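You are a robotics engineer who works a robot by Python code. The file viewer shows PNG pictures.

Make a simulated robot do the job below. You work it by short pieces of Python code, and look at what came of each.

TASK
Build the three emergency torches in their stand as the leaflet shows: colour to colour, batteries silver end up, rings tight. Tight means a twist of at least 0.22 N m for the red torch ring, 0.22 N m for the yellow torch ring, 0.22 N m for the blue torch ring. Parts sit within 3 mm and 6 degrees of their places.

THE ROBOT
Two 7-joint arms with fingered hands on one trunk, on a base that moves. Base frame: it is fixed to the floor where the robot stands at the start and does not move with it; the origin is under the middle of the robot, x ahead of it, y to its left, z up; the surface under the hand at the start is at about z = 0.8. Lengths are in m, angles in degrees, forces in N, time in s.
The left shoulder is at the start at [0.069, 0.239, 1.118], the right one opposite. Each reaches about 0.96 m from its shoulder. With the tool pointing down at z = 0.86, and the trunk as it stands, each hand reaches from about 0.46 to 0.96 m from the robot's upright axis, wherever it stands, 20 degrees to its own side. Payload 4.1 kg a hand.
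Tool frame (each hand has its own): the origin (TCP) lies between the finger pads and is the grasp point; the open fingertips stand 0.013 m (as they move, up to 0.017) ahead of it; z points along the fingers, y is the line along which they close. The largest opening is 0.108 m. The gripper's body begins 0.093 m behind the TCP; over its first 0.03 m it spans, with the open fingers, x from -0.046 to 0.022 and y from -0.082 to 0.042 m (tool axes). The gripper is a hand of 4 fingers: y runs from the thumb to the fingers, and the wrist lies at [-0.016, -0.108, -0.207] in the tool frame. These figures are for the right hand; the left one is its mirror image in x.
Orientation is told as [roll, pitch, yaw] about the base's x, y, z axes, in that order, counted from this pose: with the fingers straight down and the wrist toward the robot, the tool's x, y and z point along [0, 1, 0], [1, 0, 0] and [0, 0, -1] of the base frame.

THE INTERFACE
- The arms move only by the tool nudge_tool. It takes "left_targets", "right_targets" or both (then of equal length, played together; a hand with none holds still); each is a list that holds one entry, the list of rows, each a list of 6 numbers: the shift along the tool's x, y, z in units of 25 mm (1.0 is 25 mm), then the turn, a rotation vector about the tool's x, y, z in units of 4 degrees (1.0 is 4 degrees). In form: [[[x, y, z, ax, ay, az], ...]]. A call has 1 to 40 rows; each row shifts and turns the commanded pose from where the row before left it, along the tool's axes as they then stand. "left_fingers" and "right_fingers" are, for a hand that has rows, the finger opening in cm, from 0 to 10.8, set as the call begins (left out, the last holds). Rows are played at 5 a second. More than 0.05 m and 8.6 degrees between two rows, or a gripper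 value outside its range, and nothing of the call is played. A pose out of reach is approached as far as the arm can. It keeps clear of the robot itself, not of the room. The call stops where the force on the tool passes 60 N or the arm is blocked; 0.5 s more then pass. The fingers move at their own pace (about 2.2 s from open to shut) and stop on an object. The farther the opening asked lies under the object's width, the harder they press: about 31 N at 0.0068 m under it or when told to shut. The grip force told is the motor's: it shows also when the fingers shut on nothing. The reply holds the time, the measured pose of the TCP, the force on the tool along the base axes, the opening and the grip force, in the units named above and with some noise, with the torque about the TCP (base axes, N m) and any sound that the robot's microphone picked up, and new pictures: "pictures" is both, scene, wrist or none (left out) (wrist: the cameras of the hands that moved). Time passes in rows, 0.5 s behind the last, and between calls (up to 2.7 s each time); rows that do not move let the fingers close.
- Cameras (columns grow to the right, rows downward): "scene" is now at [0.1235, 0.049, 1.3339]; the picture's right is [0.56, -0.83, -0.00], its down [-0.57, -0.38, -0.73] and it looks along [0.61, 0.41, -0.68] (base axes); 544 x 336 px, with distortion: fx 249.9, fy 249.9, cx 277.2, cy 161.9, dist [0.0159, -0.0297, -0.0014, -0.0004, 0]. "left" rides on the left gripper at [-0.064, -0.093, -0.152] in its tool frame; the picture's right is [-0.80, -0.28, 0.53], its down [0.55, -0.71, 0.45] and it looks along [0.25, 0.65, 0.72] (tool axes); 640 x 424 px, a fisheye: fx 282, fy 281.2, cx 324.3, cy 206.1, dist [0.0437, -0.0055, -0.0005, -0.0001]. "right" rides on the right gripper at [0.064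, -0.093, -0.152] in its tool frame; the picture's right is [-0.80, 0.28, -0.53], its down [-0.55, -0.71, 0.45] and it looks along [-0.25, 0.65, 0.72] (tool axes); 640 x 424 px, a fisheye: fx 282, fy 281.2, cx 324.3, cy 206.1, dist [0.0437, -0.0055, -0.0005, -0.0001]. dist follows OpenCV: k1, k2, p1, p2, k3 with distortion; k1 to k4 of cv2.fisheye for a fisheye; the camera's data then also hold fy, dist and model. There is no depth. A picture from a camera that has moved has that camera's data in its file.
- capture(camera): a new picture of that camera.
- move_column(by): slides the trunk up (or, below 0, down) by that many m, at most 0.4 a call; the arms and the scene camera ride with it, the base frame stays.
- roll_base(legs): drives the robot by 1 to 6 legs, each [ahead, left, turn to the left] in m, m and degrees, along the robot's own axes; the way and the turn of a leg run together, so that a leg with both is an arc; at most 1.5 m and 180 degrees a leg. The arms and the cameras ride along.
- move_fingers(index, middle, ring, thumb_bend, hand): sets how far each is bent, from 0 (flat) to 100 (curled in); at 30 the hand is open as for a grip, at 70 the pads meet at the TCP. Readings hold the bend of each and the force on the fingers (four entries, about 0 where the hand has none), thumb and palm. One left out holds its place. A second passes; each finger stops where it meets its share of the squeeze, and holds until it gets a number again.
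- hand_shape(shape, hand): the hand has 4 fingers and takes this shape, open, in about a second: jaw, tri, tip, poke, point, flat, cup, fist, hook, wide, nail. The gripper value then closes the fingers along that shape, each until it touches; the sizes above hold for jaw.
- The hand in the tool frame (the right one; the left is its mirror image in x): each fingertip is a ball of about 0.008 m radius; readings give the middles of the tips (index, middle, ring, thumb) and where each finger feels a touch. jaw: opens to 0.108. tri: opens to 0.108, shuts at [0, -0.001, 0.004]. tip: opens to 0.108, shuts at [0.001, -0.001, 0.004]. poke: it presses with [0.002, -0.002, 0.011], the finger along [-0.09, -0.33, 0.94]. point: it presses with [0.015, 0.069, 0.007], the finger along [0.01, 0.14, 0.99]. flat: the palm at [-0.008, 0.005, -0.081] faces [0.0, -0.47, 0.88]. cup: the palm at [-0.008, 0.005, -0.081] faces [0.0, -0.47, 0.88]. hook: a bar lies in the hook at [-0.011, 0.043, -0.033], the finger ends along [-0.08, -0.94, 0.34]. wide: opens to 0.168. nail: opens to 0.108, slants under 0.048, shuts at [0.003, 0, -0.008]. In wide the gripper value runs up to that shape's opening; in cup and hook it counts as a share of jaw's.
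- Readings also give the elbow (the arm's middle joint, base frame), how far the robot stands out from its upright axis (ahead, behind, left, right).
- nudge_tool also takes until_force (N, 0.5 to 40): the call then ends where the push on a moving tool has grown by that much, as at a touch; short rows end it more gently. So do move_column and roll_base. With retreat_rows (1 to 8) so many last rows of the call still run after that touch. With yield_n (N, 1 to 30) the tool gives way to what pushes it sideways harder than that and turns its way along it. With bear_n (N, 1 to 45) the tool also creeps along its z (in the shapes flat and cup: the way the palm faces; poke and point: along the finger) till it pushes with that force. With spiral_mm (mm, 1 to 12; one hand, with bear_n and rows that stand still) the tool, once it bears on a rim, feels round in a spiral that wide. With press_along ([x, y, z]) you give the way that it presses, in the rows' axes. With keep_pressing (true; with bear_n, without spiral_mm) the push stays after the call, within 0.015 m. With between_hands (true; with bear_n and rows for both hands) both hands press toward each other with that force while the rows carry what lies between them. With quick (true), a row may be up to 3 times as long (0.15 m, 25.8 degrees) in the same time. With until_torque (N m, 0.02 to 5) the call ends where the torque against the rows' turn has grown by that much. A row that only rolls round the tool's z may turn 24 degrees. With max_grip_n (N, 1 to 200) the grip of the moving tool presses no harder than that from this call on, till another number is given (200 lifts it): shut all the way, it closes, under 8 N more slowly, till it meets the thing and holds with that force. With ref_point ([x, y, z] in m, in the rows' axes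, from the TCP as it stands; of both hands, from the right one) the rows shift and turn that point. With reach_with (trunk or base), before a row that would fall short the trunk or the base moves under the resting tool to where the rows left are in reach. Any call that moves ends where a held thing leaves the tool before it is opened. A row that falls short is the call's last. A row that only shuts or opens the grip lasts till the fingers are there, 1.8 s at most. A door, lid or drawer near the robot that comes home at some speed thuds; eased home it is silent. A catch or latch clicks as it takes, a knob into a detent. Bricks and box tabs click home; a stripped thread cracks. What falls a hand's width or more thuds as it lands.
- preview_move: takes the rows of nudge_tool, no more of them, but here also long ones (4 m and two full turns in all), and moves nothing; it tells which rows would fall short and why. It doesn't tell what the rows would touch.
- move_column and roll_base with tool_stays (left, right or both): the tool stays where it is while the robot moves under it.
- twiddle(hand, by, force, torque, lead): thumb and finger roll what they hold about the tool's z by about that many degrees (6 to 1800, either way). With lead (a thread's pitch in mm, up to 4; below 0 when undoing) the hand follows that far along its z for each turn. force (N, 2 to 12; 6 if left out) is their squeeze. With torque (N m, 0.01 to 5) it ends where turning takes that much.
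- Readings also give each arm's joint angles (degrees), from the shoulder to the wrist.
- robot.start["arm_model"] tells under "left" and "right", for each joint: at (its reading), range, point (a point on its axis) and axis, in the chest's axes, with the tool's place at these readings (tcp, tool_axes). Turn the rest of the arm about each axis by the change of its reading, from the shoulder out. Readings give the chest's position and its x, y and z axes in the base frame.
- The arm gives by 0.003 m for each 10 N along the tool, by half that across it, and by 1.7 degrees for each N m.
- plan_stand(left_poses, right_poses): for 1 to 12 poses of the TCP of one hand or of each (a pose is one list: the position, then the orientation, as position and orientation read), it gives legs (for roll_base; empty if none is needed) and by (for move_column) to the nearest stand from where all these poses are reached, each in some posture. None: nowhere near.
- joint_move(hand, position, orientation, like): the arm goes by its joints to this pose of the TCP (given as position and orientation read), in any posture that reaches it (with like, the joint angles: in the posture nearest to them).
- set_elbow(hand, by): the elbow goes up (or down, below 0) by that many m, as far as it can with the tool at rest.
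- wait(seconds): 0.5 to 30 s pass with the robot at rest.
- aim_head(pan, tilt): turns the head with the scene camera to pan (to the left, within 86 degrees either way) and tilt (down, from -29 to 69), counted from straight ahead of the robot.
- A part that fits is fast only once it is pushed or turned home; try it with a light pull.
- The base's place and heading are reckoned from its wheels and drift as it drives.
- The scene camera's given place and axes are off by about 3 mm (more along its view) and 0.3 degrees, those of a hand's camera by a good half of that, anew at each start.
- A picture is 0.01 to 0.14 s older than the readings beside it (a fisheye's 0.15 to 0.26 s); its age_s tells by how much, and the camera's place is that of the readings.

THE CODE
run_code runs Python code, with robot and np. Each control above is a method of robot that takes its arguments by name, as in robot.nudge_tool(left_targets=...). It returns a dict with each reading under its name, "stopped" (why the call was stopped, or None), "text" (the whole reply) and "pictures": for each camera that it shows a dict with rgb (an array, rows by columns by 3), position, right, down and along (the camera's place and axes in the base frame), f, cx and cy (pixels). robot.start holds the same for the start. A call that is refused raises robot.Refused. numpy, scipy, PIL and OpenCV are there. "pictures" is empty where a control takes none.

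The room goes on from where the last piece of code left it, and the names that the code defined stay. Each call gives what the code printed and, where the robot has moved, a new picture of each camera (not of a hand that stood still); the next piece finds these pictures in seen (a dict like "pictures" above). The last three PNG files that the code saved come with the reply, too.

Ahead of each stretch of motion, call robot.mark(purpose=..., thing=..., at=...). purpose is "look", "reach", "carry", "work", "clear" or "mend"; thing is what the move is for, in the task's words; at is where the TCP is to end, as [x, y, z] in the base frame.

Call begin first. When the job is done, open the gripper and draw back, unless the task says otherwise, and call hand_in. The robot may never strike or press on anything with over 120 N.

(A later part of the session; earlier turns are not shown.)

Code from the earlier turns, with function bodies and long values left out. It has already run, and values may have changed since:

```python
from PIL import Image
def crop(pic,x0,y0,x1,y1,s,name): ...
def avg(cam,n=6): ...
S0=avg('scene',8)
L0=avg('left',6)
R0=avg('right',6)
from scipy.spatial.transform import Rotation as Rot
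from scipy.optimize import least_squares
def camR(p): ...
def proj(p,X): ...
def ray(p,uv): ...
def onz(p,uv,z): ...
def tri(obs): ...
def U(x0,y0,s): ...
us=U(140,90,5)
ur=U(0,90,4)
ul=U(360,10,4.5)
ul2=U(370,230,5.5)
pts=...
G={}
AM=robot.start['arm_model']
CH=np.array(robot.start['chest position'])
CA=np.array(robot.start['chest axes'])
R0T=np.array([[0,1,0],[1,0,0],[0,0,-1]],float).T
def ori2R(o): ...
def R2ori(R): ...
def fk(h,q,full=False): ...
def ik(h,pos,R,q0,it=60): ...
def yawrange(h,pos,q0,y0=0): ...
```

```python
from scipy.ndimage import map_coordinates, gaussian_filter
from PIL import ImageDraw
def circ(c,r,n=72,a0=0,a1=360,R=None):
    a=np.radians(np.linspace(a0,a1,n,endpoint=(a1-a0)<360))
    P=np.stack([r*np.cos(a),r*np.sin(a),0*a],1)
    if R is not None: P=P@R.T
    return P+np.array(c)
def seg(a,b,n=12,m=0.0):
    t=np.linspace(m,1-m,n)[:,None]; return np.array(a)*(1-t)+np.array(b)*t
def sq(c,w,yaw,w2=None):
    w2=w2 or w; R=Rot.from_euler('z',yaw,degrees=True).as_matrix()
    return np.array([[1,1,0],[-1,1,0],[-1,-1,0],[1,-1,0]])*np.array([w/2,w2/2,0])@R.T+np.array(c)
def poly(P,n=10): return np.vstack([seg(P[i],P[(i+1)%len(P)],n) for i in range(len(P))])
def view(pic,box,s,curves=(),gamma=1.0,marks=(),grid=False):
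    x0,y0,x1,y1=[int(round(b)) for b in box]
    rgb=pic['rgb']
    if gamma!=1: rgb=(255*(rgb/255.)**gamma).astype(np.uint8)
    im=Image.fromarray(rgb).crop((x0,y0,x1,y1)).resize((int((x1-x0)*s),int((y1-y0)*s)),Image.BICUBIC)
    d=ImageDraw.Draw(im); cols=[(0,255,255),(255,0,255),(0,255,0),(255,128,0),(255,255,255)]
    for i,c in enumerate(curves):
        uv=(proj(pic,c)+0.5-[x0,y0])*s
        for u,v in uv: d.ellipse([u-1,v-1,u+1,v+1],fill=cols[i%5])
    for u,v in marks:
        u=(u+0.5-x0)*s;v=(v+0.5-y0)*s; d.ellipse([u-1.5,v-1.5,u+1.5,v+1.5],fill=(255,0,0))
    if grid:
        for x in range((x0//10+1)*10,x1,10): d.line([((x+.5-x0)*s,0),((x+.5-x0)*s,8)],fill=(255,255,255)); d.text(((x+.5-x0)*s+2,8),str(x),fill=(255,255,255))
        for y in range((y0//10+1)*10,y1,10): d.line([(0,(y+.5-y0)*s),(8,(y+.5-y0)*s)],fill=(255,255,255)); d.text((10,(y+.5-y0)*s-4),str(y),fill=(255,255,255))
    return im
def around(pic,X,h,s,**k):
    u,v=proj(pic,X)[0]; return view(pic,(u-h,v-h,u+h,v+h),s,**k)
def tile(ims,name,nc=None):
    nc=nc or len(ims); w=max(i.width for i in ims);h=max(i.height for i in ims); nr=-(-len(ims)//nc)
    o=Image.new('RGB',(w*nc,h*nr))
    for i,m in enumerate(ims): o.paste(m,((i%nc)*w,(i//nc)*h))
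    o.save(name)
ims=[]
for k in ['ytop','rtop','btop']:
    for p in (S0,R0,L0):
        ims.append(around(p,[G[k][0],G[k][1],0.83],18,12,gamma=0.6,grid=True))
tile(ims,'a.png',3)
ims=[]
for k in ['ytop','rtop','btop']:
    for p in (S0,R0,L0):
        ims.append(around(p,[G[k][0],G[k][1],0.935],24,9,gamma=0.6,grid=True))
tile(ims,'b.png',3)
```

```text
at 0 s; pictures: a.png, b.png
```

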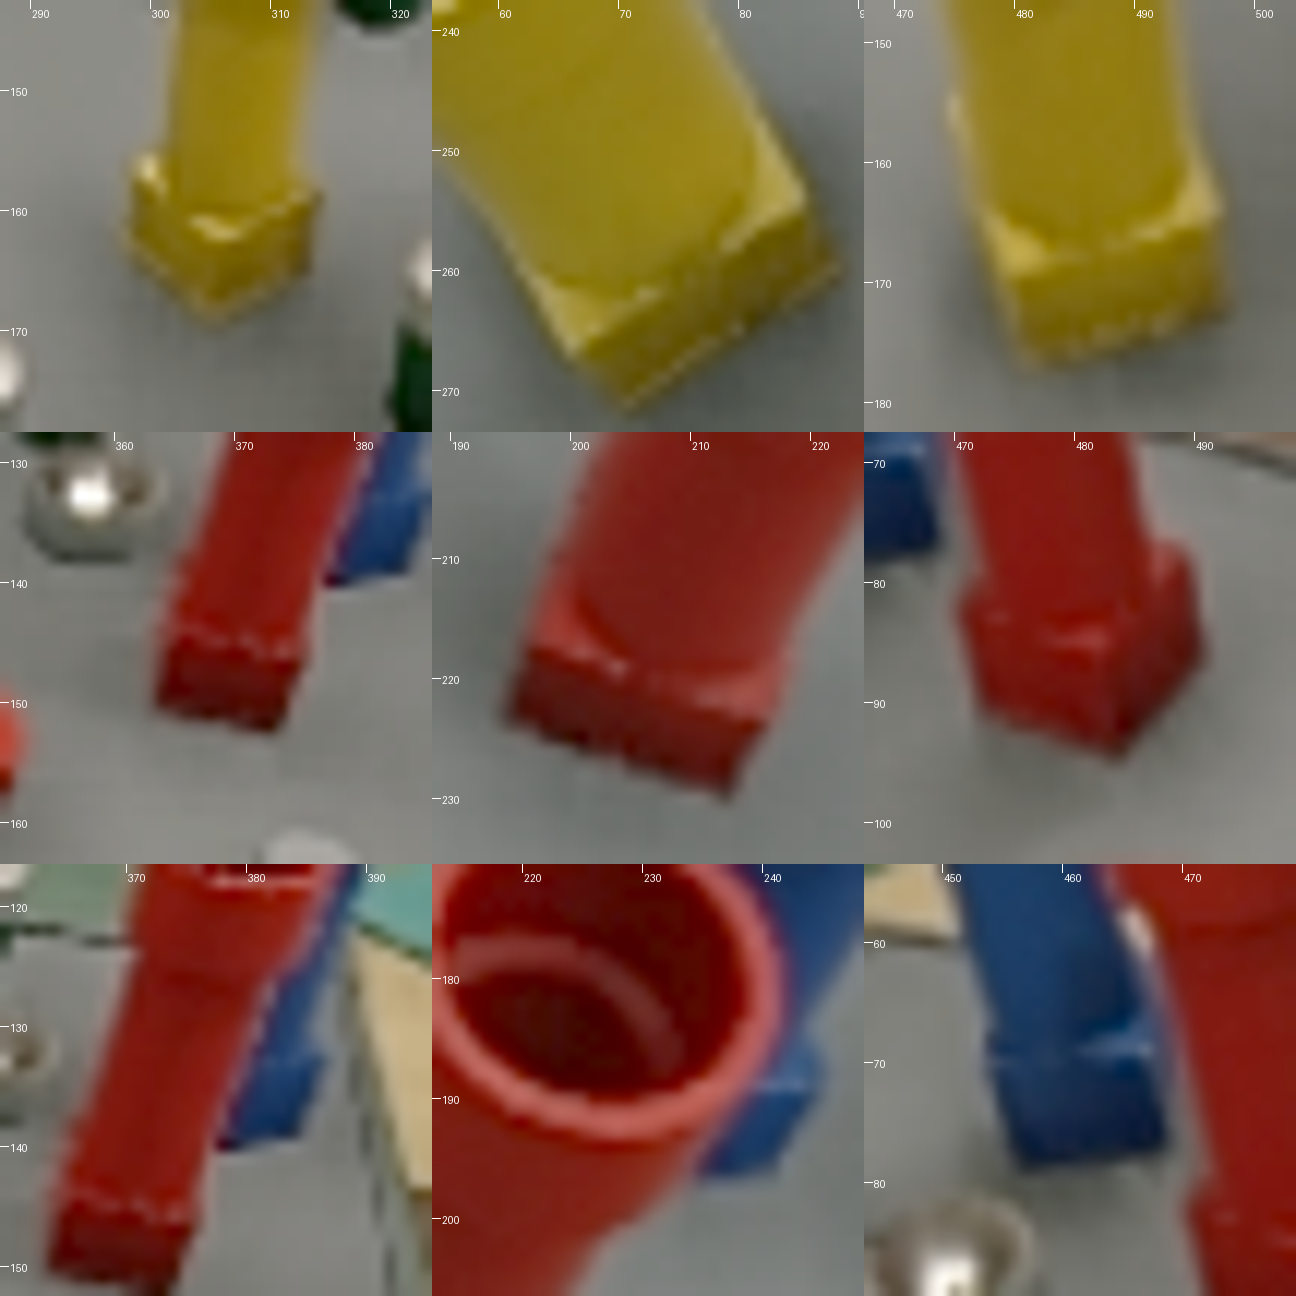

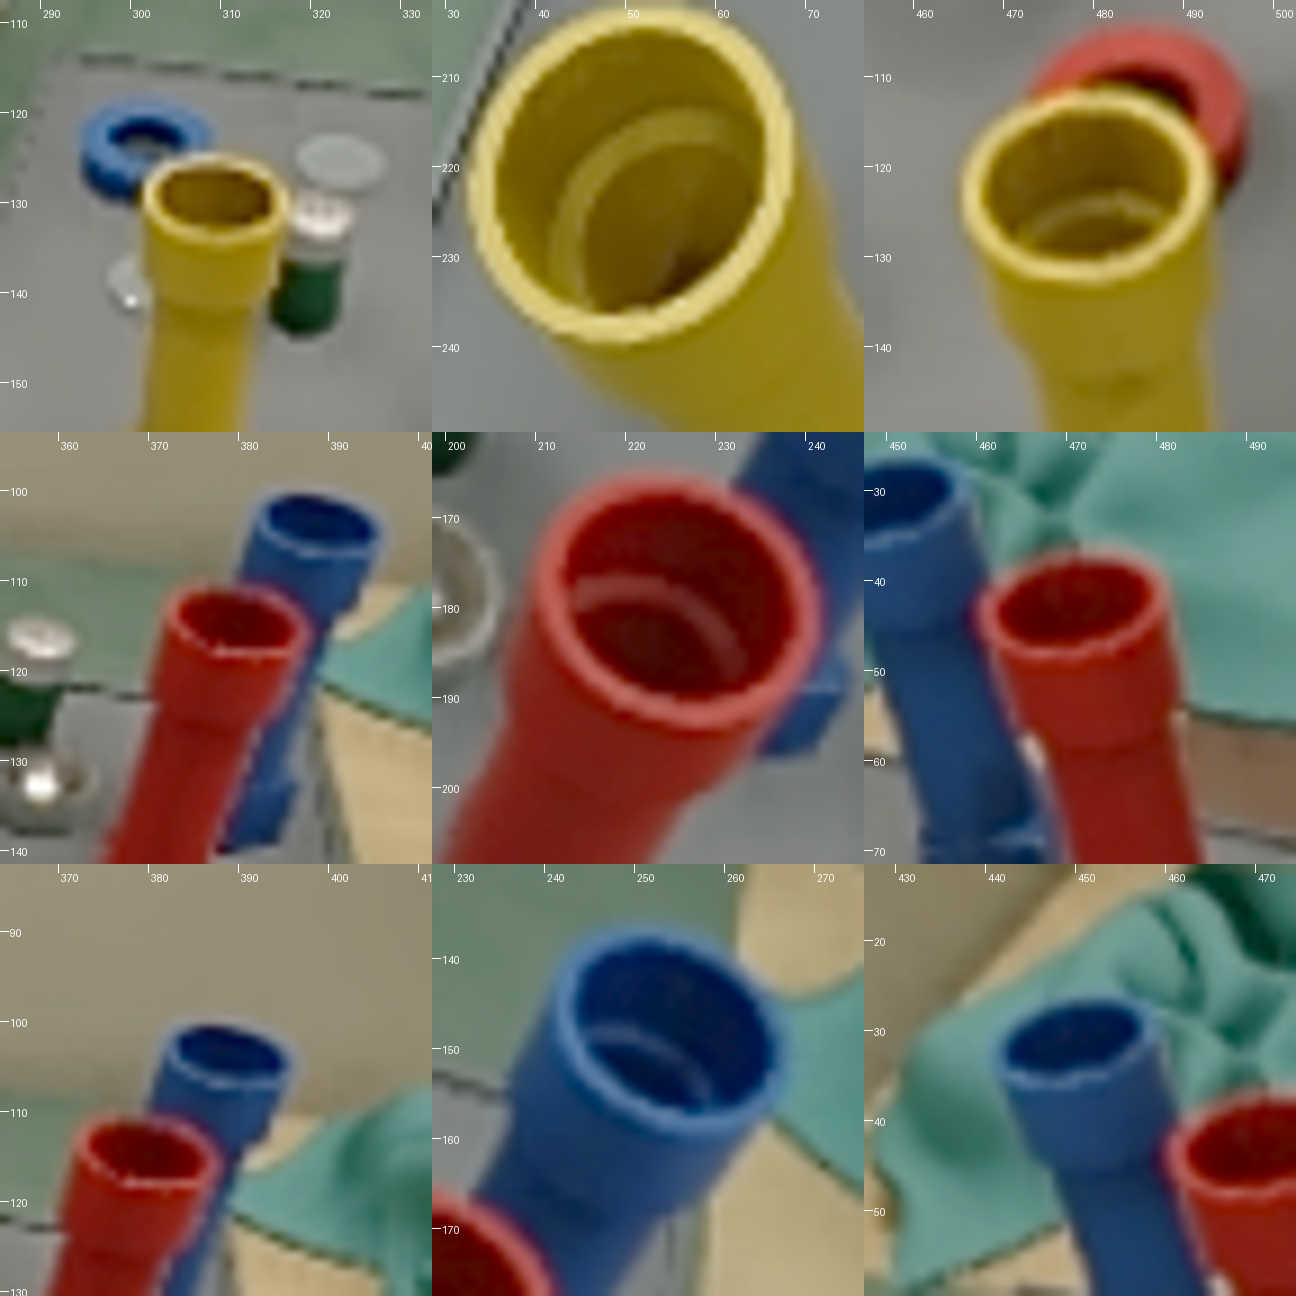

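```python
def corr(p,c):
    # c: 3 shifts (camera axes, m), 3 turns (camera axes, rad)
    q=dict(p); M=camR(p); q['position']=np.array(p['position'])+M.T@c[:3]
    M2=Rot.from_rotvec(c[3:]).as_matrix()@M
    q['right'],q['down'],q['along']=M2; return q
keys=list(pts.keys()); cams={id(S0):0,id(R0):1,id(L0):2}; base=[S0,R0,L0]
def res(x):
    cs=[corr(base[i],x[6*i:6*i+6]) for i in range(3)]; r=[]
    for j,k in enumerate(keys):
        X=x[18+3*j:21+3*j]
        for p,uv in pts[k]: r+=list((proj(cs[cams[id(p)]],X)[0]-uv)/0.3)
    for i,(a,b) in enumerate([(0.003,0.3),(0.0018,0.18),(0.0018,0.18)]):
        r+=list(x[6*i:6*i+3]/a)+list(x[6*i+3:6*i+6]/np.radians(b))
    for grp in (['ytop','rtop','btop'],['bat%d'%i for i in range(1,7)],['lens1','lens2','lens3'],['ringY','ringB'],['ref1','ref2','ref3'],['sR','sY','sB'],['trayFL','trayFR','trayBL']):
        z=np.array([x[18+3*keys.index(k)+2] for k in grp]); r+=list((z-z.mean())/0.0003)
    return np.array(r)
x0=np.r_[np.zeros(18),np.concatenate([G[k] for k in keys])]
s=least_squares(res,x0,loss='soft_l1',x_scale=1e-3)
print(np.sqrt(np.mean(s.fun**2)))
for i in range(3): print(s.x[6*i:6*i+3]*1000,np.degrees(s.x[6*i+3:6*i+6]))
C0=[s.x[6*i:6*i+6] for i in range(3)]
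Sc,Rc,Lc=[corr(base[i],C0[i]) for i in range(3)]
G1={k:s.x[18+3*j:21+3*j] for j,k in enumerate(keys)}
for k in keys: print(k,G1[k])
zt=G1['trayFL'][2]
for nm,L in [('Y',[(Sc,[(297.8,162.75),(305.5,169.8),(313.3,164.8)]),(Rc,[(70.1,271.8),(88.3,259.9)]),(Lc,[(481.3,177.4),(498,172.8)])]),
  ('R',[(Sc,[(363.3,150.3),(373.9,152.5)]),(Rc,[(194.3,223.4),(213.2,230.3)]),(Lc,[(472,91.1),(483.8,94.9),(491.1,86.6)])]),
  ('B',[(Sc,[(384.4,139.1)]),(Rc,[(241.4,196.2)]),(Lc,[(456.1,78.9),(468.9,77.3)])])]:
    c=G1[nm.lower()+'top']
    for p,uv in L:
        Q=onz(p,uv,zt); d=np.diff(Q,axis=0)
        print(nm,(Q-c)[:,:2].round(4).tolist(),np.degrees(np.arctan2(d[:,1],d[:,0]))%90,np.linalg.norm(d,axis=1))
```

```text
0.6238277883090915
[-0.8779  1.2972  1.9956] [-0.0699 -0.1293  0.0102]
[ 0.7397  0.5262 -0.292 ] [ 0.1859 -0.074   0.1405]
[-0.6931 -0.2217  0.0939] [ 0.3965  0.1606 -0.0368]
ytop [0.623  0.2795 0.9405]
rtop [0.7972 0.1473 0.9405]
btop [0.8721 0.1427 0.9405]
bat1 [0.5172 0.2893 0.8618]
bat2 [0.6076 0.211  0.8619]
bat3 [0.7385 0.2933 0.8619]
bat4 [0.8858 0.2258 0.8619]
bat5 [0.6625 0.0606 0.8618]
bat6 [0.6007 0.0267 0.8618]
lens1 [0.5429 0.2285 0.8164]
lens2 [0.7226 0.3464 0.8163]
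lens3 [0.8312 0.324  0.8163]
ringY [0.6164 0.1405 0.8284]
ringR [0.7212 0.2021 0.8296]
ringB [0.7864 0.3867 0.8283]
ref1 [0.7084 0.0862 0.8301]
ref2 [0.8437 0.2019 0.8301]
ref3 [0.8561 0.2717 0.8301]
d1 [0.6197 0.0594 0.822 ]
trayFL [0.4525 0.3104 0.8136]
trayFR [ 0.5821 -0.0178  0.8136]
trayBL [0.8377 0.4605 0.8136]
sR [0.3708 0.5539 0.848 ]
sY [0.4025 0.4711 0.848 ]
sB [0.4347 0.3882 0.848 ]
Y [[-0.0069, 0.0234], [-0.0205, -0.0106], [0.0111, -0.0197]] [68.2901 73.9328] [0.0366 0.0329]
Y [[-0.0219, -0.0076], [0.0086, -0.0196]] [68.4682] [0.0327]
Y [[-0.0092, 0.021], [-0.0215, -0.0092]] [67.9233] [0.0326]
R [[-0.0149, 0.0111], [-0.0067, -0.0204]] [14.518] [0.0326]
R [[-0.019, 0.0116], [-0.0106, -0.0207]] [14.6743] [0.0334]
R [[0.0114, 0.0214], [-0.0188, 0.011], [-0.0105, -0.0194]] [19.007  15.2916] [0.032  0.0315]
B [[0.0057, -0.0231]] [] []
B [[0.0033, -0.0243]] [] []
B [[0.0012, 0.0234], [-0.0194, -0.0015]] [50.3745] [0.0323]
at 0 s; pictures: none, as the robot has not moved
```

```python
from scipy.spatial.transform import Slerp
LAST={'r':robot.start}
def meas(h='left',r=None):
    r=r or LAST['r']; return np.array(r[h+'_position'],float),ori2R(r[h+'_orientation'])
CMD={h:meas(h) for h in ('left','right')}
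CMD={h:(CMD[h][0],ori2R([0,0,0])) for h in CMD}
def asR(o):
    if np.isscalar(o): return ori2R([0,0,o])
    o=np.array(o,float); return o if o.shape==(3,3) else ori2R(o)
def mkpath(start,wps,v=0.18,w=36,rad=0.04,n=None,ease=2.0):
    P=[np.array(start[0],float)]+[np.array(x[0],float) for x in wps]; Rs=[start[1]]+[asR(x[1]) for x in wps]
    # dense polyline with rounded corners; parameter u = index of waypoint
    dense=[];us=[]
    m=len(P)
    cut=[0]*m
    for i in range(1,m-1): cut[i]=min(rad,0.5*np.linalg.norm(P[i]-P[i-1]) if i>1 else 0.7*np.linalg.norm(P[i]-P[i-1]),0.5*np.linalg.norm(P[i+1]-P[i]) if i<m-2 else 0.7*np.linalg.norm(P[i+1]-P[i]))
    for i in range(m-1):
        L=max(np.linalg.norm(P[i+1]-P[i]),1e-9); a=cut[i]/L; b=1-cut[i+1]/L
        for t in np.linspace(a,b,40): dense.append(P[i]*(1-t)+P[i+1]*t); us.append(i+t)
        if i<m-2:
            L2=max(np.linalg.norm(P[i+2]-P[i+1]),1e-9); c=cut[i+1]/L2
            A=P[i]*(1-b)+P[i+1]*b; C=P[i+1]*(1-c)+P[i+2]*c
            for t in np.linspace(0,1,22)[1:-1]:
                dense.append((1-t)**2*A+2*t*(1-t)*P[i+1]+t*t*C); us.append((1-t)**2*(i+b)+2*t*(1-t)*(i+1)+t*t*(i+1+c))
    dense=np.array(dense);us=np.clip(np.array(us),0,m-1)
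    sl=Slerp(np.arange(m),Rot.from_matrix(np.array(Rs))); RR=sl(us)
    ds=np.linalg.norm(np.diff(dense,axis=0),axis=1); da=np.degrees((RR[1:]*RR[:-1].inv()).magnitude())
    T=np.r_[0,np.cumsum(np.maximum(ds/v,da/w)+1e-9)]
    N=n or max(1,int(np.ceil(T[-1]*5+ease)))
    k=np.arange(N)+0.5; wgt=np.minimum(1,np.minimum(k,N-k)/max(ease,1e-6)); tt=np.cumsum(wgt)/wgt.sum()*T[-1]
    uu=np.interp(tt,T,us); pp=np.stack([np.interp(tt,T,dense[:,j]) for j in range(3)],1)
    return list(zip(pp,sl(uu).as_matrix()))
def torows(start,poses):
    p,R=start; rows=[]
    for p2,R2 in poses:
        rows.append(list(R.T@(p2-p)/0.025)+list(np.degrees(Rot.from_matrix(R.T@R2).as_rotvec())/4)); p,R=p2,R2
    return [[round(float(a),5) for a in r] for r in rows]
LOG=[]
def show(r,h='left',more=True):
    s='t=%.1f stop=%s pos=%s ori=%s F=%s T=%s w=%s gf=%s'%(r['time'],r['stopped'],r[h+'_position'],r[h+'_orientation'],r[h+'_force'],r[h+'_wrist_torque'],r[h+'_grip_width'],r[h+'_gripper_force'])
    print(s)
    if more: print('   ff',r[h+'_finger forces'],'tips',r[h+'_fingertips'],'q',r[h+'_joint angles'])
    ex={k:v for k,v in r.items() if k not in robot.start and k!='pictures'}
    if ex: print('   extra',ex)
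def done(r,h='left',more=True):
    LAST['r']=r; LOG.append({k:v for k,v in r.items() if k!='pictures'}); show(r,h,more); return r
def go(wps,h='left',fingers=None,v=0.18,w=36,rad=0.04,n=None,ease=2.0,hold=0,more=True,**kw):
    poses=mkpath(CMD[h],wps,v,w,rad,n,ease); rows=torows(CMD[h],poses)+[[0]*6]*hold
    a={h+'_targets':[rows]}
    if fingers is not None: a[h+'_fingers']=fingers
    r=robot.nudge_tool(**a,**kw); CMD[h]=poses[-1]
    done(r,h,more)
    p,R=meas(h); print('   rows',len(rows),'err mm',np.round((p-CMD[h][0])*1000,2),'deg',np.round(np.degrees(Rot.from_matrix(R@CMD[h][1].T).as_rotvec()),2))
    return r
def prev(wps,h='left',start=None,**k):
    rows=torows(CMD[h],mkpath(CMD[h],wps,**k))
    r=robot.preview_move(**{h+'_targets':[rows]}); print(len(rows),r['text'][:900]); return r
r=prev([([0.623,0.2795,0.99],-10)])
r=prev([([0.56,-0.25,1.10],20)],'right')
r=prev([([0.623,0.2795,0.99],-10),([0.623,0.2795,0.93],-10),([0.623,0.2795,1.02],-10),([0.4025,0.4711,1.02],-57),([0.4025,0.4711,0.93],-57)],v=0.24,w=40)
print(onz(Sc,[(168,120),(278,133)],0.81))
```

```text
11 every row is in reach
left fingertips at the last pose, as now bent (base frame): [[0.681, 0.259, 0.987], [0.685, 0.278, 0.987], [0.688, 0.296, 0.991], [0.563, 0.296, 0.989]]
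11 every row is in reach
right fingertips at the last pose, as now bent (base frame): [[0.613, -0.222, 1.098], [0.62, -0.239, 1.098], [0.627, -0.256, 1.102], [0.504, -0.278, 1.1]]
19 every row is in reach
left fingertips at the last pose, as now bent (base frame): [[0.428, 0.414, 0.927], [0.444, 0.424, 0.927], [0.459, 0.434, 0.931], [0.374, 0.525, 0.929]]
[[0.5514 0.8208 0.81  ]
 [0.7119 0.4384 0.81  ]]
at 0 s; pictures: scene
```

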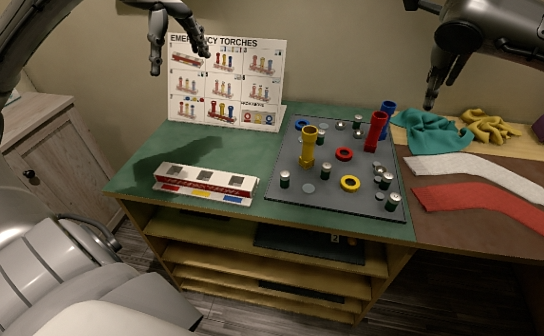

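```python
robot.mark(purpose='reach',thing='yellow torch body',at=[0.623,0.2795,0.93])
r=done(robot.hand_shape(shape='tri',hand='left'))
N=12
pl=mkpath(CMD['left'],[([0.623,0.2795,1.03],-10),([0.623,0.2795,0.975],-10)],n=N,rad=0.05)
pr=mkpath(CMD['right'],[([0.56,-0.25,1.10],35)],n=N)
r=robot.nudge_tool(left_targets=[torows(CMD['left'],pl)],right_targets=[torows(CMD['right'],pr)],left_fingers=6.4)
CMD['left']=pl[-1];CMD['right']=pr[-1]
done(r);show(r,'right');print(r['text'])
```

```text
t=0.9 stop=None pos=[0.4479, 0.5039, 1.1271] ori=[-0.2, 0.1, 0.0] F=[-0.8, 0.2, -1.4] T=[0.0, -0.02, 0.02] w=0.1054 gf=0.0
   ff [0.1, 0.0, 0.0, 0.1, 0.0, 0.0] tips [[-0.0105, 0.0608, 0.0042], [0.0096, 0.0617, 0.0032], [0.0275, -0.0079, -0.0567], [0.007, -0.0609, 0.0015]] q [-1.8, 87.4, 42.4, 126.2, 90.7, -93.9, 34.2]
t=4.6 stop=None pos=[0.6223, 0.2789, 0.9765] ori=[0.0, 0.1, -9.8] F=[0.0, -0.2, 0.1] T=[-0.03, 0.01, -0.02] w=0.065 gf=0.1
   ff [0.0, 0.0, 0.0, 0.0, 0.1, 0.1] tips [[-0.0093, 0.039, 0.0045], [0.0092, 0.0398, 0.005], [0.027, -0.0081, -0.0603], [0.0043, -0.039, 0.003]] q [-51.6, 143.2, 40.6, 119.6, 67.2, -29.7, 74.3]
   extra {"left joints allow a turn about the tool's z of": [10.0, -40.0], "right joints allow a turn about the tool's z of": [180.0, -190.0]}
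t=4.6 stop=None pos=[0.558, -0.2517, 1.1005] ori=[0.0, -0.1, 35.0] F=[-0.2, -0.6, -0.5] T=[-0.02, -0.03, -0.01] w=0.1078 gf=0.1
   ff [0.0, 0.0, 0.0, 0.0, 0.0, 0.0] tips [[0.0084, 0.0605, 0.0044], [-0.0102, 0.062, 0.0041], [-0.0283, 0.0619, -0.0001], [-0.0068, -0.0606, 0.0014]] q [72.3, 84.5, -43.3, 128.4, 93.9, -69.9, 30.9]
   extra {"left joints allow a turn about the tool's z of": [10.0, -40.0], "right joints allow a turn about the tool's z of": [180.0, -190.0]}
time: 4.6
left_position: [0.6223, 0.2789, 0.9765]
left_orientation: [0.0, 0.1, -9.8]
left_force: [0.0, -0.2, 0.1]
left_wrist_torque: [-0.03, 0.01, -0.02]
left_grip_width: 0.065
left_gripper_force: 0.1
left_shape: tri
left_bend: [46.0, 46.0, 95.0, 45.0]
left_finger forces: [0.0, 0.0, 0.0, 0.0, 0.1, 0.1]
left_fingertips: [[-0.0093, 0.039, 0.0045], [0.0092, 0.0398, 0.005], [0.027, -0.0081, -0.0603], [0.0043, -0.039, 0.003]]
left_joint angles: [-51.6, 143.2, 40.6, 119.6, 67.2, -29.7, 74.3]
left_elbow: [0.2563, 0.4825, 1.3418]
right_position: [0.558, -0.2517, 1.1005]
right_orientation: [0.0, -0.1, 35.0]
right_force: [-0.2, -0.6, -0.5]
right_wrist_torque: [-0.02, -0.03, -0.01]
right_grip_width: 0.1078
right_gripper_force: 0.1
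right_shape: jaw
right_bend: [30.0, 30.0, 30.0, 30.0]
right_finger forces: [0.0, 0.0, 0.0, 0.0, 0.0, 0.0]
right_fingertips: [[0.0084, 0.0605, 0.0044], [-0.0102, 0.062, 0.0041], [-0.0283, 0.0619, -0.0001], [-0.0068, -0.0606, 0.0014]]
right_joint angles: [72.3, 84.5, -43.3, 128.4, 93.9, -69.9, 30.9]
right_elbow: [0.2583, -0.5722, 1.2074]
left joints allow a turn about the tool's z of: [10.0, -40.0]
right joints allow a turn about the tool's z of: [180.0, -190.0]
trunk travel left (down, up): [-0.625, 0.315]
robot x, y, heading: [-0.0042, 0.0006, -0.1]
stands out: [0.699, 0.289, 0.566, 0.642]
chest position: [0.0048, 0.0006, 1.1181]
chest axes: [[1.0, -0.0001, -0.0034], [0.0001, 1.0, 0.0001], [0.0034, -0.0001, 1.0]]
head pan, tilt: [33.8, 42.9]
at 5 s; pictures: scene, right, left
```

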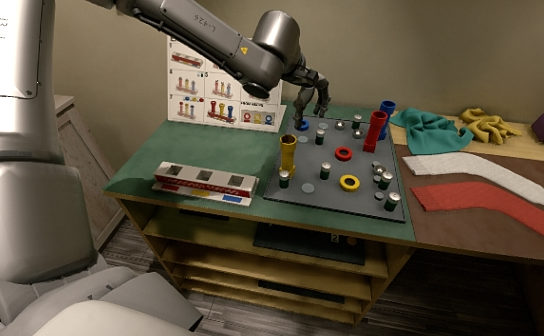

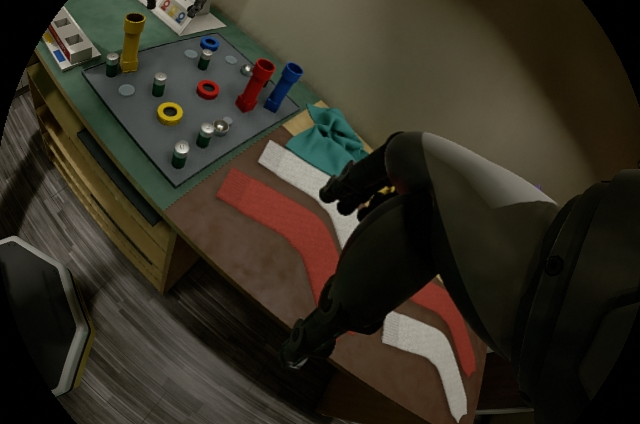

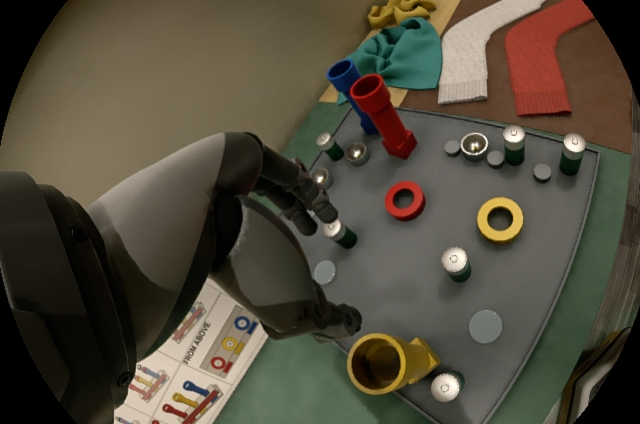

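```python
prevseen=seen
S1=avg('scene',4); L1=avg('left',4); R1=avg('right',4)
tile([view(prevseen['scene'],(255,95,335,200),7),view(S1,(255,95,335,200),7),view(S0,(255,95,335,200),7)],'a.png')
view(L1,(320,300,500,424),7,grid=True).save('b.png')
view(R1,(80,0,220,110),8,grid=True).save('c.png')
print(L1['position'],L1['age_s'])
```

```text
[0.5199 0.2309 1.1279] 0.209
at 5 s; pictures: a.png, b.png, c.png
```

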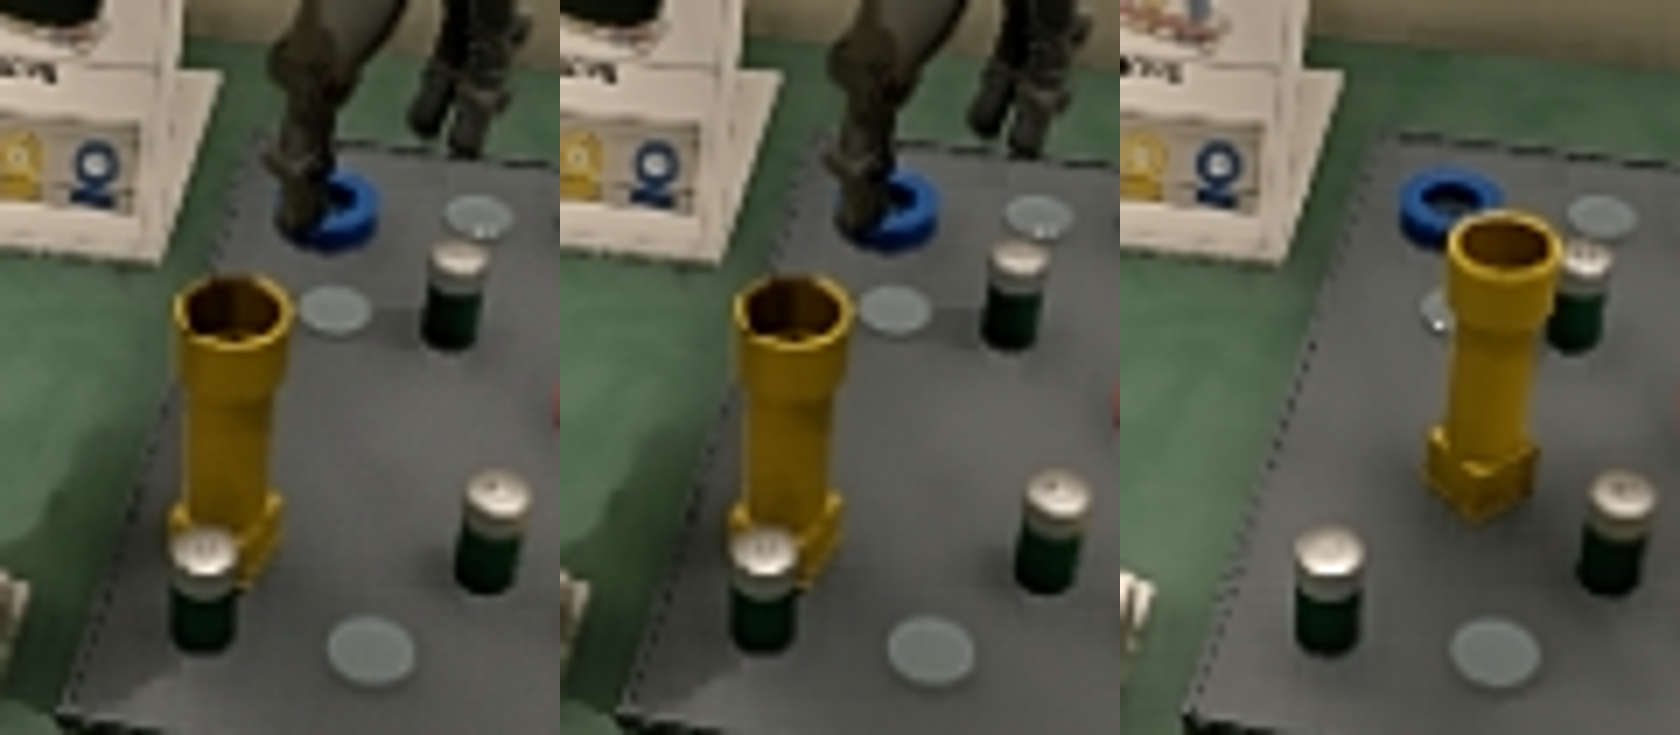

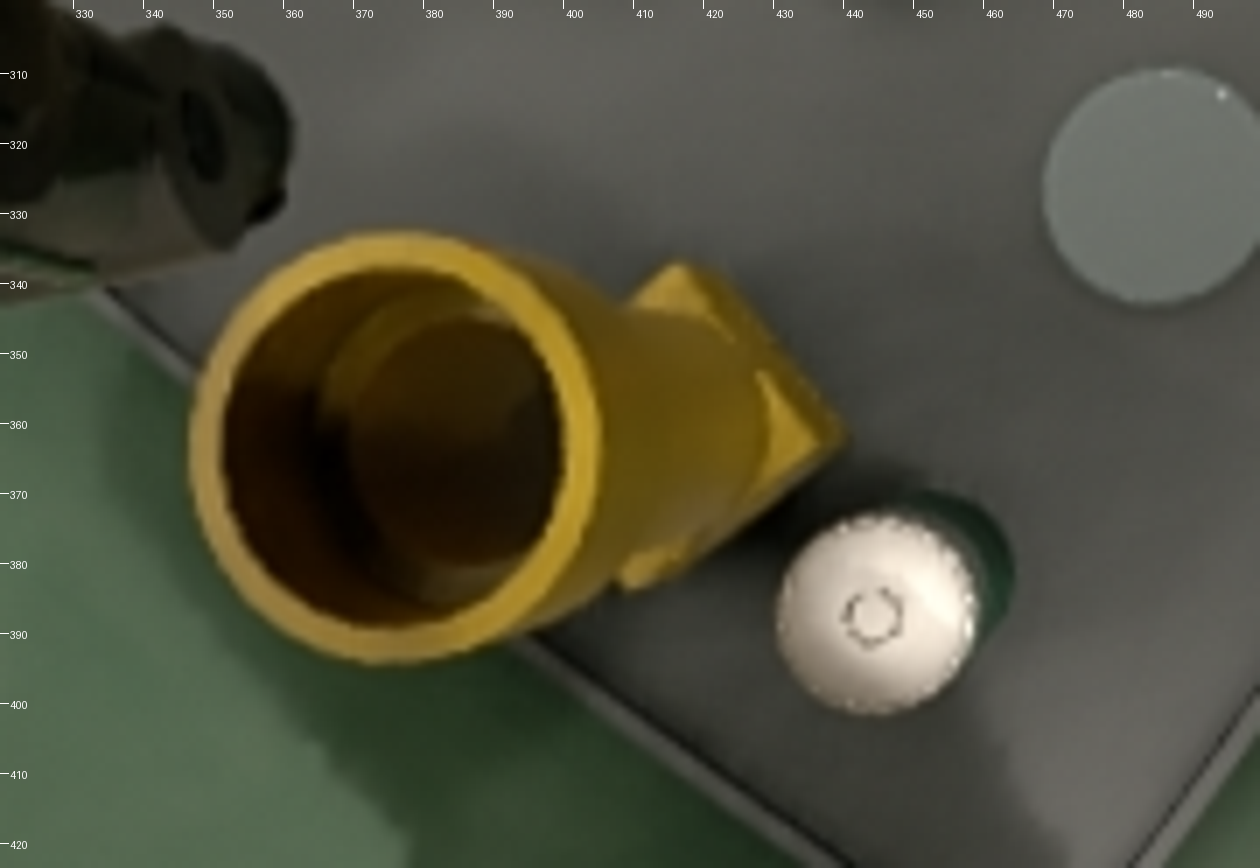

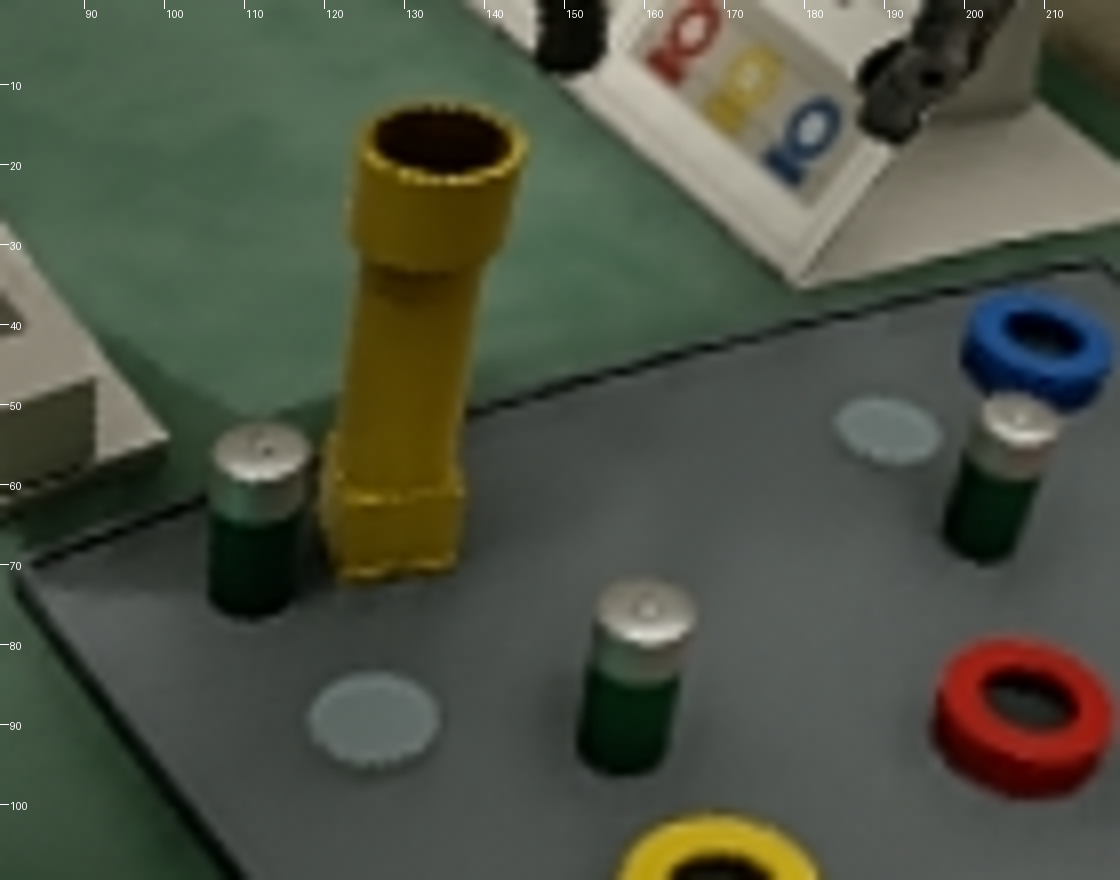

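```python
def fimg(pic,sig=0.5):
    key='_f%.2f'%sig
    if key not in pic:
        f=pic['rgb'].astype(np.float32)
        f=np.stack([gaussian_filter(f[...,i],sig) for i in range(3)],-1) if sig>0 else f
        from scipy.ndimage import spline_filter
        pic[key]=[spline_filter(f[...,i],3) for i in range(3)]
    return pic[key]
def samp(pic,uv,sig=0.5):
    F=fimg(pic,sig); return np.stack([map_coordinates(F[i],[uv[...,1],uv[...,0]],order=3,prefilter=False,mode='nearest') for i in range(3)],-1)
def normals(uv):
    t=np.gradient(uv,axis=0); t/=np.linalg.norm(t,axis=1)[:,None]+1e-12; return np.stack([t[:,1],-t[:,0]],1)
def edges(pic,P,rng=2.5,sign=0,cw=None,thr=4.0,inside=None):
    # find the edge near the projected curve. sign: +1 brighter along the normal (outward when inside is given)
    uv=proj(pic,P); n=normals(uv)
    if inside is not None:
        c=proj(pic,inside); n*=np.sign(((uv-c)*n).sum(1))[:,None]
    s=np.arange(-rng-0.25,rng+0.26,0.125); pr=samp(pic,uv[:,None,:]+n[:,None,:]*s[None,:,None])
    g=np.gradient(pr,0.125,axis=1)
    if cw is None and sign==0: m=np.linalg.norm(g,axis=2)/1.732
    else:
        w=np.array([.299,.587,.114]) if cw is None else np.array(cw,float); m=g@w; m=np.abs(m) if sign==0 else m*sign
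    k=np.argmax(m*np.exp(-0.5*(s/(1.5*rng))**2),1); I=np.arange(len(k))
    for _ in range(3):
        kk=np.clip(k,1,len(s)-2); k=np.where(m[I,kk+1]>m[I,kk],kk+1,np.where(m[I,kk-1]>m[I,kk],kk-1,kk))
    ok=(k>0)&(k<len(s)-1); k=np.clip(k,1,len(s)-2)
    a,b,c=m[I,k-1],m[I,k],m[I,k+1]; den=a-2*b+c; off=np.where(np.abs(den)>1e-9,0.5*(a-c)/np.where(np.abs(den)>1e-9,den,1),0)
    d=s[k]+np.clip(off,-1,1)*0.125; ok&=b>thr
    H,W=pic['rgb'].shape[:2]; ok&=(uv[:,0]>2)&(uv[:,0]<W-3)&(uv[:,1]>2)&(uv[:,1]<H-3)
    return uv+n*d[:,None],n,ok
def efit(items,x0,scale=None,rngs=(4,2.5,1.5),prior=None,verbose=True,fs=0.35):
    # items: (pic, fn(x)->pts, opts); opts may hold inside=fn(x), mask=fn(uv)
    x=np.array(x0,float)
    for rg in rngs:
        E=[]
        for pic,fn,o in items:
            o=dict(o); ins=o.pop('inside',None); mk=o.pop('mask',None); o.pop('wt',None)
            e,n,ok=edges(pic,fn(x),rg,inside=None if ins is None else ins(x),**o)
            if mk is not None: ok&=mk(e)
            E.append((e,n,ok))
        def rs(x):
            r=[(((proj(pic,fn(x))-e)*n).sum(1))[ok]*o.get('wt',1) for (pic,fn,o),(e,n,ok) in zip(items,E)]
            if prior is not None: r.append(np.atleast_1d(prior(x)))
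            return np.concatenate(r)
        s=least_squares(rs,x,loss='cauchy',f_scale=fs,x_scale=scale if scale is not None else 1e-3); x=s.x
    if verbose: print('   fit n=%d med=%.2f in=%.2f'%(len(s.fun),np.median(np.abs(s.fun)),np.mean(np.abs(s.fun)<0.6)))
    efit.E=E
    return x
L1c=corr(L1,C0[2]);S1c=corr(S1,C0[0]);R1c=corr(R1,C0[1])
print(tri([(L1c,(376,363.3)),(S1c,(287.9,139.2)),(R1c,(134.8,17.1))]))
X=tri([(L1c,(376,363.3)),(S1c,(287.9,139.2)),(R1c,(134.8,17.1))])[0]
x=efit([(L1c,lambda x:circ([x[0],x[1],0.9405],x[2]),dict(sign=-1,inside=lambda x:[x[0],x[1],0.9405])),(L1c,lambda x:circ([x[0],x[1],0.9405],x[3]),dict(sign=1,inside=lambda x:[x[0],x[1],0.9405]))],[X[0],X[1],0.02,0.017])
print(x); Ynew=x
Q=onz(L1c,[(416.7,336.3),(436.3,362),(409,384.6)],0.836);d=np.diff(Q,axis=0);print(Q,np.degrees(np.arctan2(d[:,1],d[:,0]))%90,np.linalg.norm(d,axis=1))
Q=onz(R1c,[(122.2,72.3),(136.5,70.5)],0.8136);d=np.diff(Q,axis=0);print(Q,np.degrees(np.arctan2(d[:,1],d[:,0]))%90,np.linalg.norm(d,axis=1))
for k in ['bat1','bat2','bat5','bat6','lens1','ringY','ringR','ref1','rtop']: print(k,proj(L1c,G1[k]))
r=prev([([x[0],x[1],0.975],-10),([x[0],x[1],0.93],-10),([x[0],x[1],1.0],-10),([0.4025,0.4711,1.0],-57),([0.4025,0.4711,0.93],-57),([0.4025,0.4711,1.0],-57),([0.872,0.1427,1.0],-30),([0.872,0.1427,0.93],-30)],v=0.24,w=40)
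print([k for k in r.keys()])
```

```text
(array([0.5558, 0.3012, 0.9411]), [[-1.1, 3.2], [0.6, 0.4], [0.6, -0.2]])
   fit n=144 med=0.11 in=1.00
[0.5579 0.3005 0.0214 0.018 ]
[[0.5766 0.2857 0.836 ]
 [0.5434 0.2843 0.836 ]
 [0.54   0.3196 0.836 ]] [2.4396 5.5665] [0.0333 0.0354]
[[0.5392 0.2838 0.8136]
 [0.5723 0.2855 0.8136]] [2.9499] [0.0331]
bat1 [[442.2861 390.0669]]
bat2 [[451.9985 260.2372]]
bat5 [[512.7302 132.9876]]
bat6 [[574.2505 142.2844]]
lens1 [[483.5249 327.9074]]
ringY [[498.4127 219.3253]]
ringR [[401.7649 199.1546]]
ref1 [[472.94   144.4908]]
rtop [[364.4004  87.0955]]
27 left hand would fall short: row 20, 21, 22, 23, 24, 25, 26 (row 20: joint 1, 2 at its end (1 is at the shoulder); short by 0.01 m and 0.0 degrees; another posture of the arm reaches the last pose; with reach_with the robot looks for a place from which the rows are in reach)
left fingertips at the last pose, as now bent (base frame): [[0.9, 0.115, 0.927], [0.911, 0.131, 0.927], [0.878, 0.17, 0.991], [0.839, 0.165, 0.928]]
['stopped', 'text', 'left hand would fall short', 'left fingertips at the last pose, as now bent (base frame)', 'pictures']
at 5 s; pictures: scene
```

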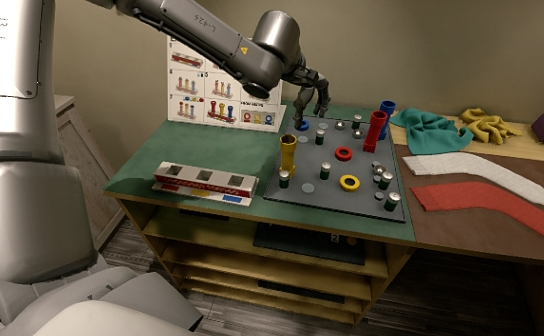

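```python
def simpath(h,q,start,poses,sub=2,W=np.ones(7),lam=1e-4,k0=0.0,qref=None):
    q=np.array(q,float); rg=np.array(AM[h]['range']); out=[]; p0,R0_=start
    for p1,R1_ in poses:
        sl=Slerp([0,1],Rot.from_matrix([R0_,R1_]))
        for t in np.arange(1,sub+1)/sub:
            pos=p0*(1-t)+p1*t;R=sl(t).as_matrix()
            for it in range(4):
                p,Rt,P,A=fk(h,q,True); e=np.r_[pos-p,0.3*Rot.from_matrix(R@Rt.T).as_rotvec()]
                J=np.vstack([np.cross(A,p-P).T,0.3*A.T]); Jw=J*W
                Jp=(W[:,None]*Jw.T)@np.linalg.inv(Jw@Jw.T+lam*np.eye(6)); dq=Jp@e
                if it==0 and k0: dq+=(np.eye(7)-Jp@J)@(k0*np.radians((rg.mean(1) if qref is None else qref)-q))
                q=np.clip(q+np.degrees(dq),rg[:,0]+2,rg[:,1]-2)
        out.append((q.copy(),np.linalg.norm(e))); p0,R0_=p1,R1_
    return out
stL=(np.array(robot.start['left_position']),asR(0)); stR=(np.array(robot.start['right_position']),asR(0))
for k0 in (0,0.02,0.1):
    o=simpath('left',AM['left']['at'],stL,pl,k0=k0); print(k0,o[-1][0].round(0),o[-1][1], fk('left',o[-1][0],True)[2][3])
    o=simpath('right',AM['right']['at'],stR,pr,k0=k0); print(k0,o[-1][0].round(0),o[-1][1])
print(LAST['r']['left_joint angles'],LAST['r']['right_joint angles'])
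# self-motion curves
def selfmotion(h,pos,R,q0,step=4,n=70):
    q,e=ik(h,np.array(pos),R,q0,150); out=[]
    if e>1e-3: return out
    rg=np.array(AM[h]['range'])
    for s in (-1,1):
        qq=q.copy(); pv=None; L=[]
        for i in range(n):
            p,Rt,P,A=fk(h,qq,True); J=np.vstack([np.cross(A,p-P).T,0.3*A.T]); v=np.linalg.svd(J)[2][-1]
            v=v*s if pv is None else v*np.sign(v@pv); pv=v
            q2=qq+step*v
            if (q2<rg[:,0]+3).any() or (q2>rg[:,1]-3).any(): break
            qq,e=ik(h,np.array(pos),R,q2,10)
            if e>1e-3:break
            L.append((qq.copy(),P[3]))
        out=L[::-1] if s<0 else out+L
    return out
for nm,pos,y,q0 in [('now',[0.622,0.279,0.9765],-10,LAST['r']['left_joint angles']),('sY',[0.4025,0.4711,0.95],-57,[-10,63,39,133,95,-91,-10]),('sR',[0.371,0.554,0.95],-57,[-10,63,39,133,95,-91,-10]),('sB',[0.4347,0.388,0.95],-57,[-10,63,39,133,95,-91,-10])]:
    print(nm)
    for q,el in selfmotion('left',pos,asR(y),q0,step=6)[::3]: print('  ',q.round(0),el.round(2))
```

```text
0 [-50. 145.  37. 119.  66. -26.  76.] 0.003795360936054218 [0.261  0.4734 1.3473]
0 [ 73.  84. -45. 128.  93. -70.  31.] 1.2569250518327316e-09
0.02 [ 49.  67. -36. 125.  59. -82.  51.] 3.091994317749935e-10 [0.2999 0.5513 1.066 ]
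0.02 [ 64.  79. -32. 127.  91. -77.  31.] 8.092537624886376e-10
0.1 [ 48.  66. -34. 125.  59. -83.  51.] 1.3260251711878285e-09 [0.3013 0.5488 1.0586]
0.1 [ 58.  72. -22. 127.  88. -86.  31.] 1.4529435312641906e-09
[-51.6, 143.2, 40.6, 119.6, 67.2, -29.7, 74.3] [72.3, 84.5, -43.3, 128.4, 93.9, -69.9, 30.9]
now
   [-61. 140.  53. 119.  68. -36.  70.] [0.26 0.5  1.32]
sY
   [-59.  96.  58. 122. 125. -56. -43.] [0.02 0.61 1.2 ]
   [-46.  93.  49. 123. 121. -60. -40.] [0.02 0.62 1.16]
   [-33.  88.  42. 124. 117. -67. -36.] [0.02 0.62 1.11]
   [-22.  80.  37. 125. 112. -76. -32.] [0.03 0.62 1.06]
   [-12.  72.  36. 126. 108. -87. -28.] [0.06 0.6  1.  ]
   [  -1.   60.   38.  127.  102. -103.  -24.] [0.08 0.59 0.96]
sR
   [-59.  90.  59. 112. 128. -67. -55.] [-0.01  0.61  1.17]
   [-46.  86.  52. 113. 123. -73. -51.] [-0.01  0.62  1.13]
   [-33.  80.  47. 114. 118. -81. -46.] [-0.    0.61  1.07]
   [-22.  73.  45. 115. 113. -91. -42.] [0.02 0.61 1.02]
   [  -9.   63.   46.  116.  106. -106.  -37.] [0.04 0.6  0.98]
sB
   [-62. 106.  60. 129. 119. -44. -29.] [0.08 0.6  1.24]
   [-49. 105.  48. 130. 119. -45. -28.] [0.08 0.61 1.23]
   [-36. 103.  36. 130. 117. -47. -27.] [0.07 0.61 1.21]
   [-23.  99.  26. 131. 114. -52. -24.] [0.07 0.62 1.17]
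   [-13.  92.  21. 132. 109. -60. -20.] [0.08 0.62 1.12]
   [ -5.  81.  20. 133. 105. -71. -17.] [0.09 0.62 1.05]
   [  1.  71.  22. 133. 101. -84. -14.] [0.11 0.6  0.98]
   [   9.   57.   25.  134.   96. -100.  -12.] [0.13 0.58 0.95]
at 5 s; pictures: none, as the robot has not moved
```

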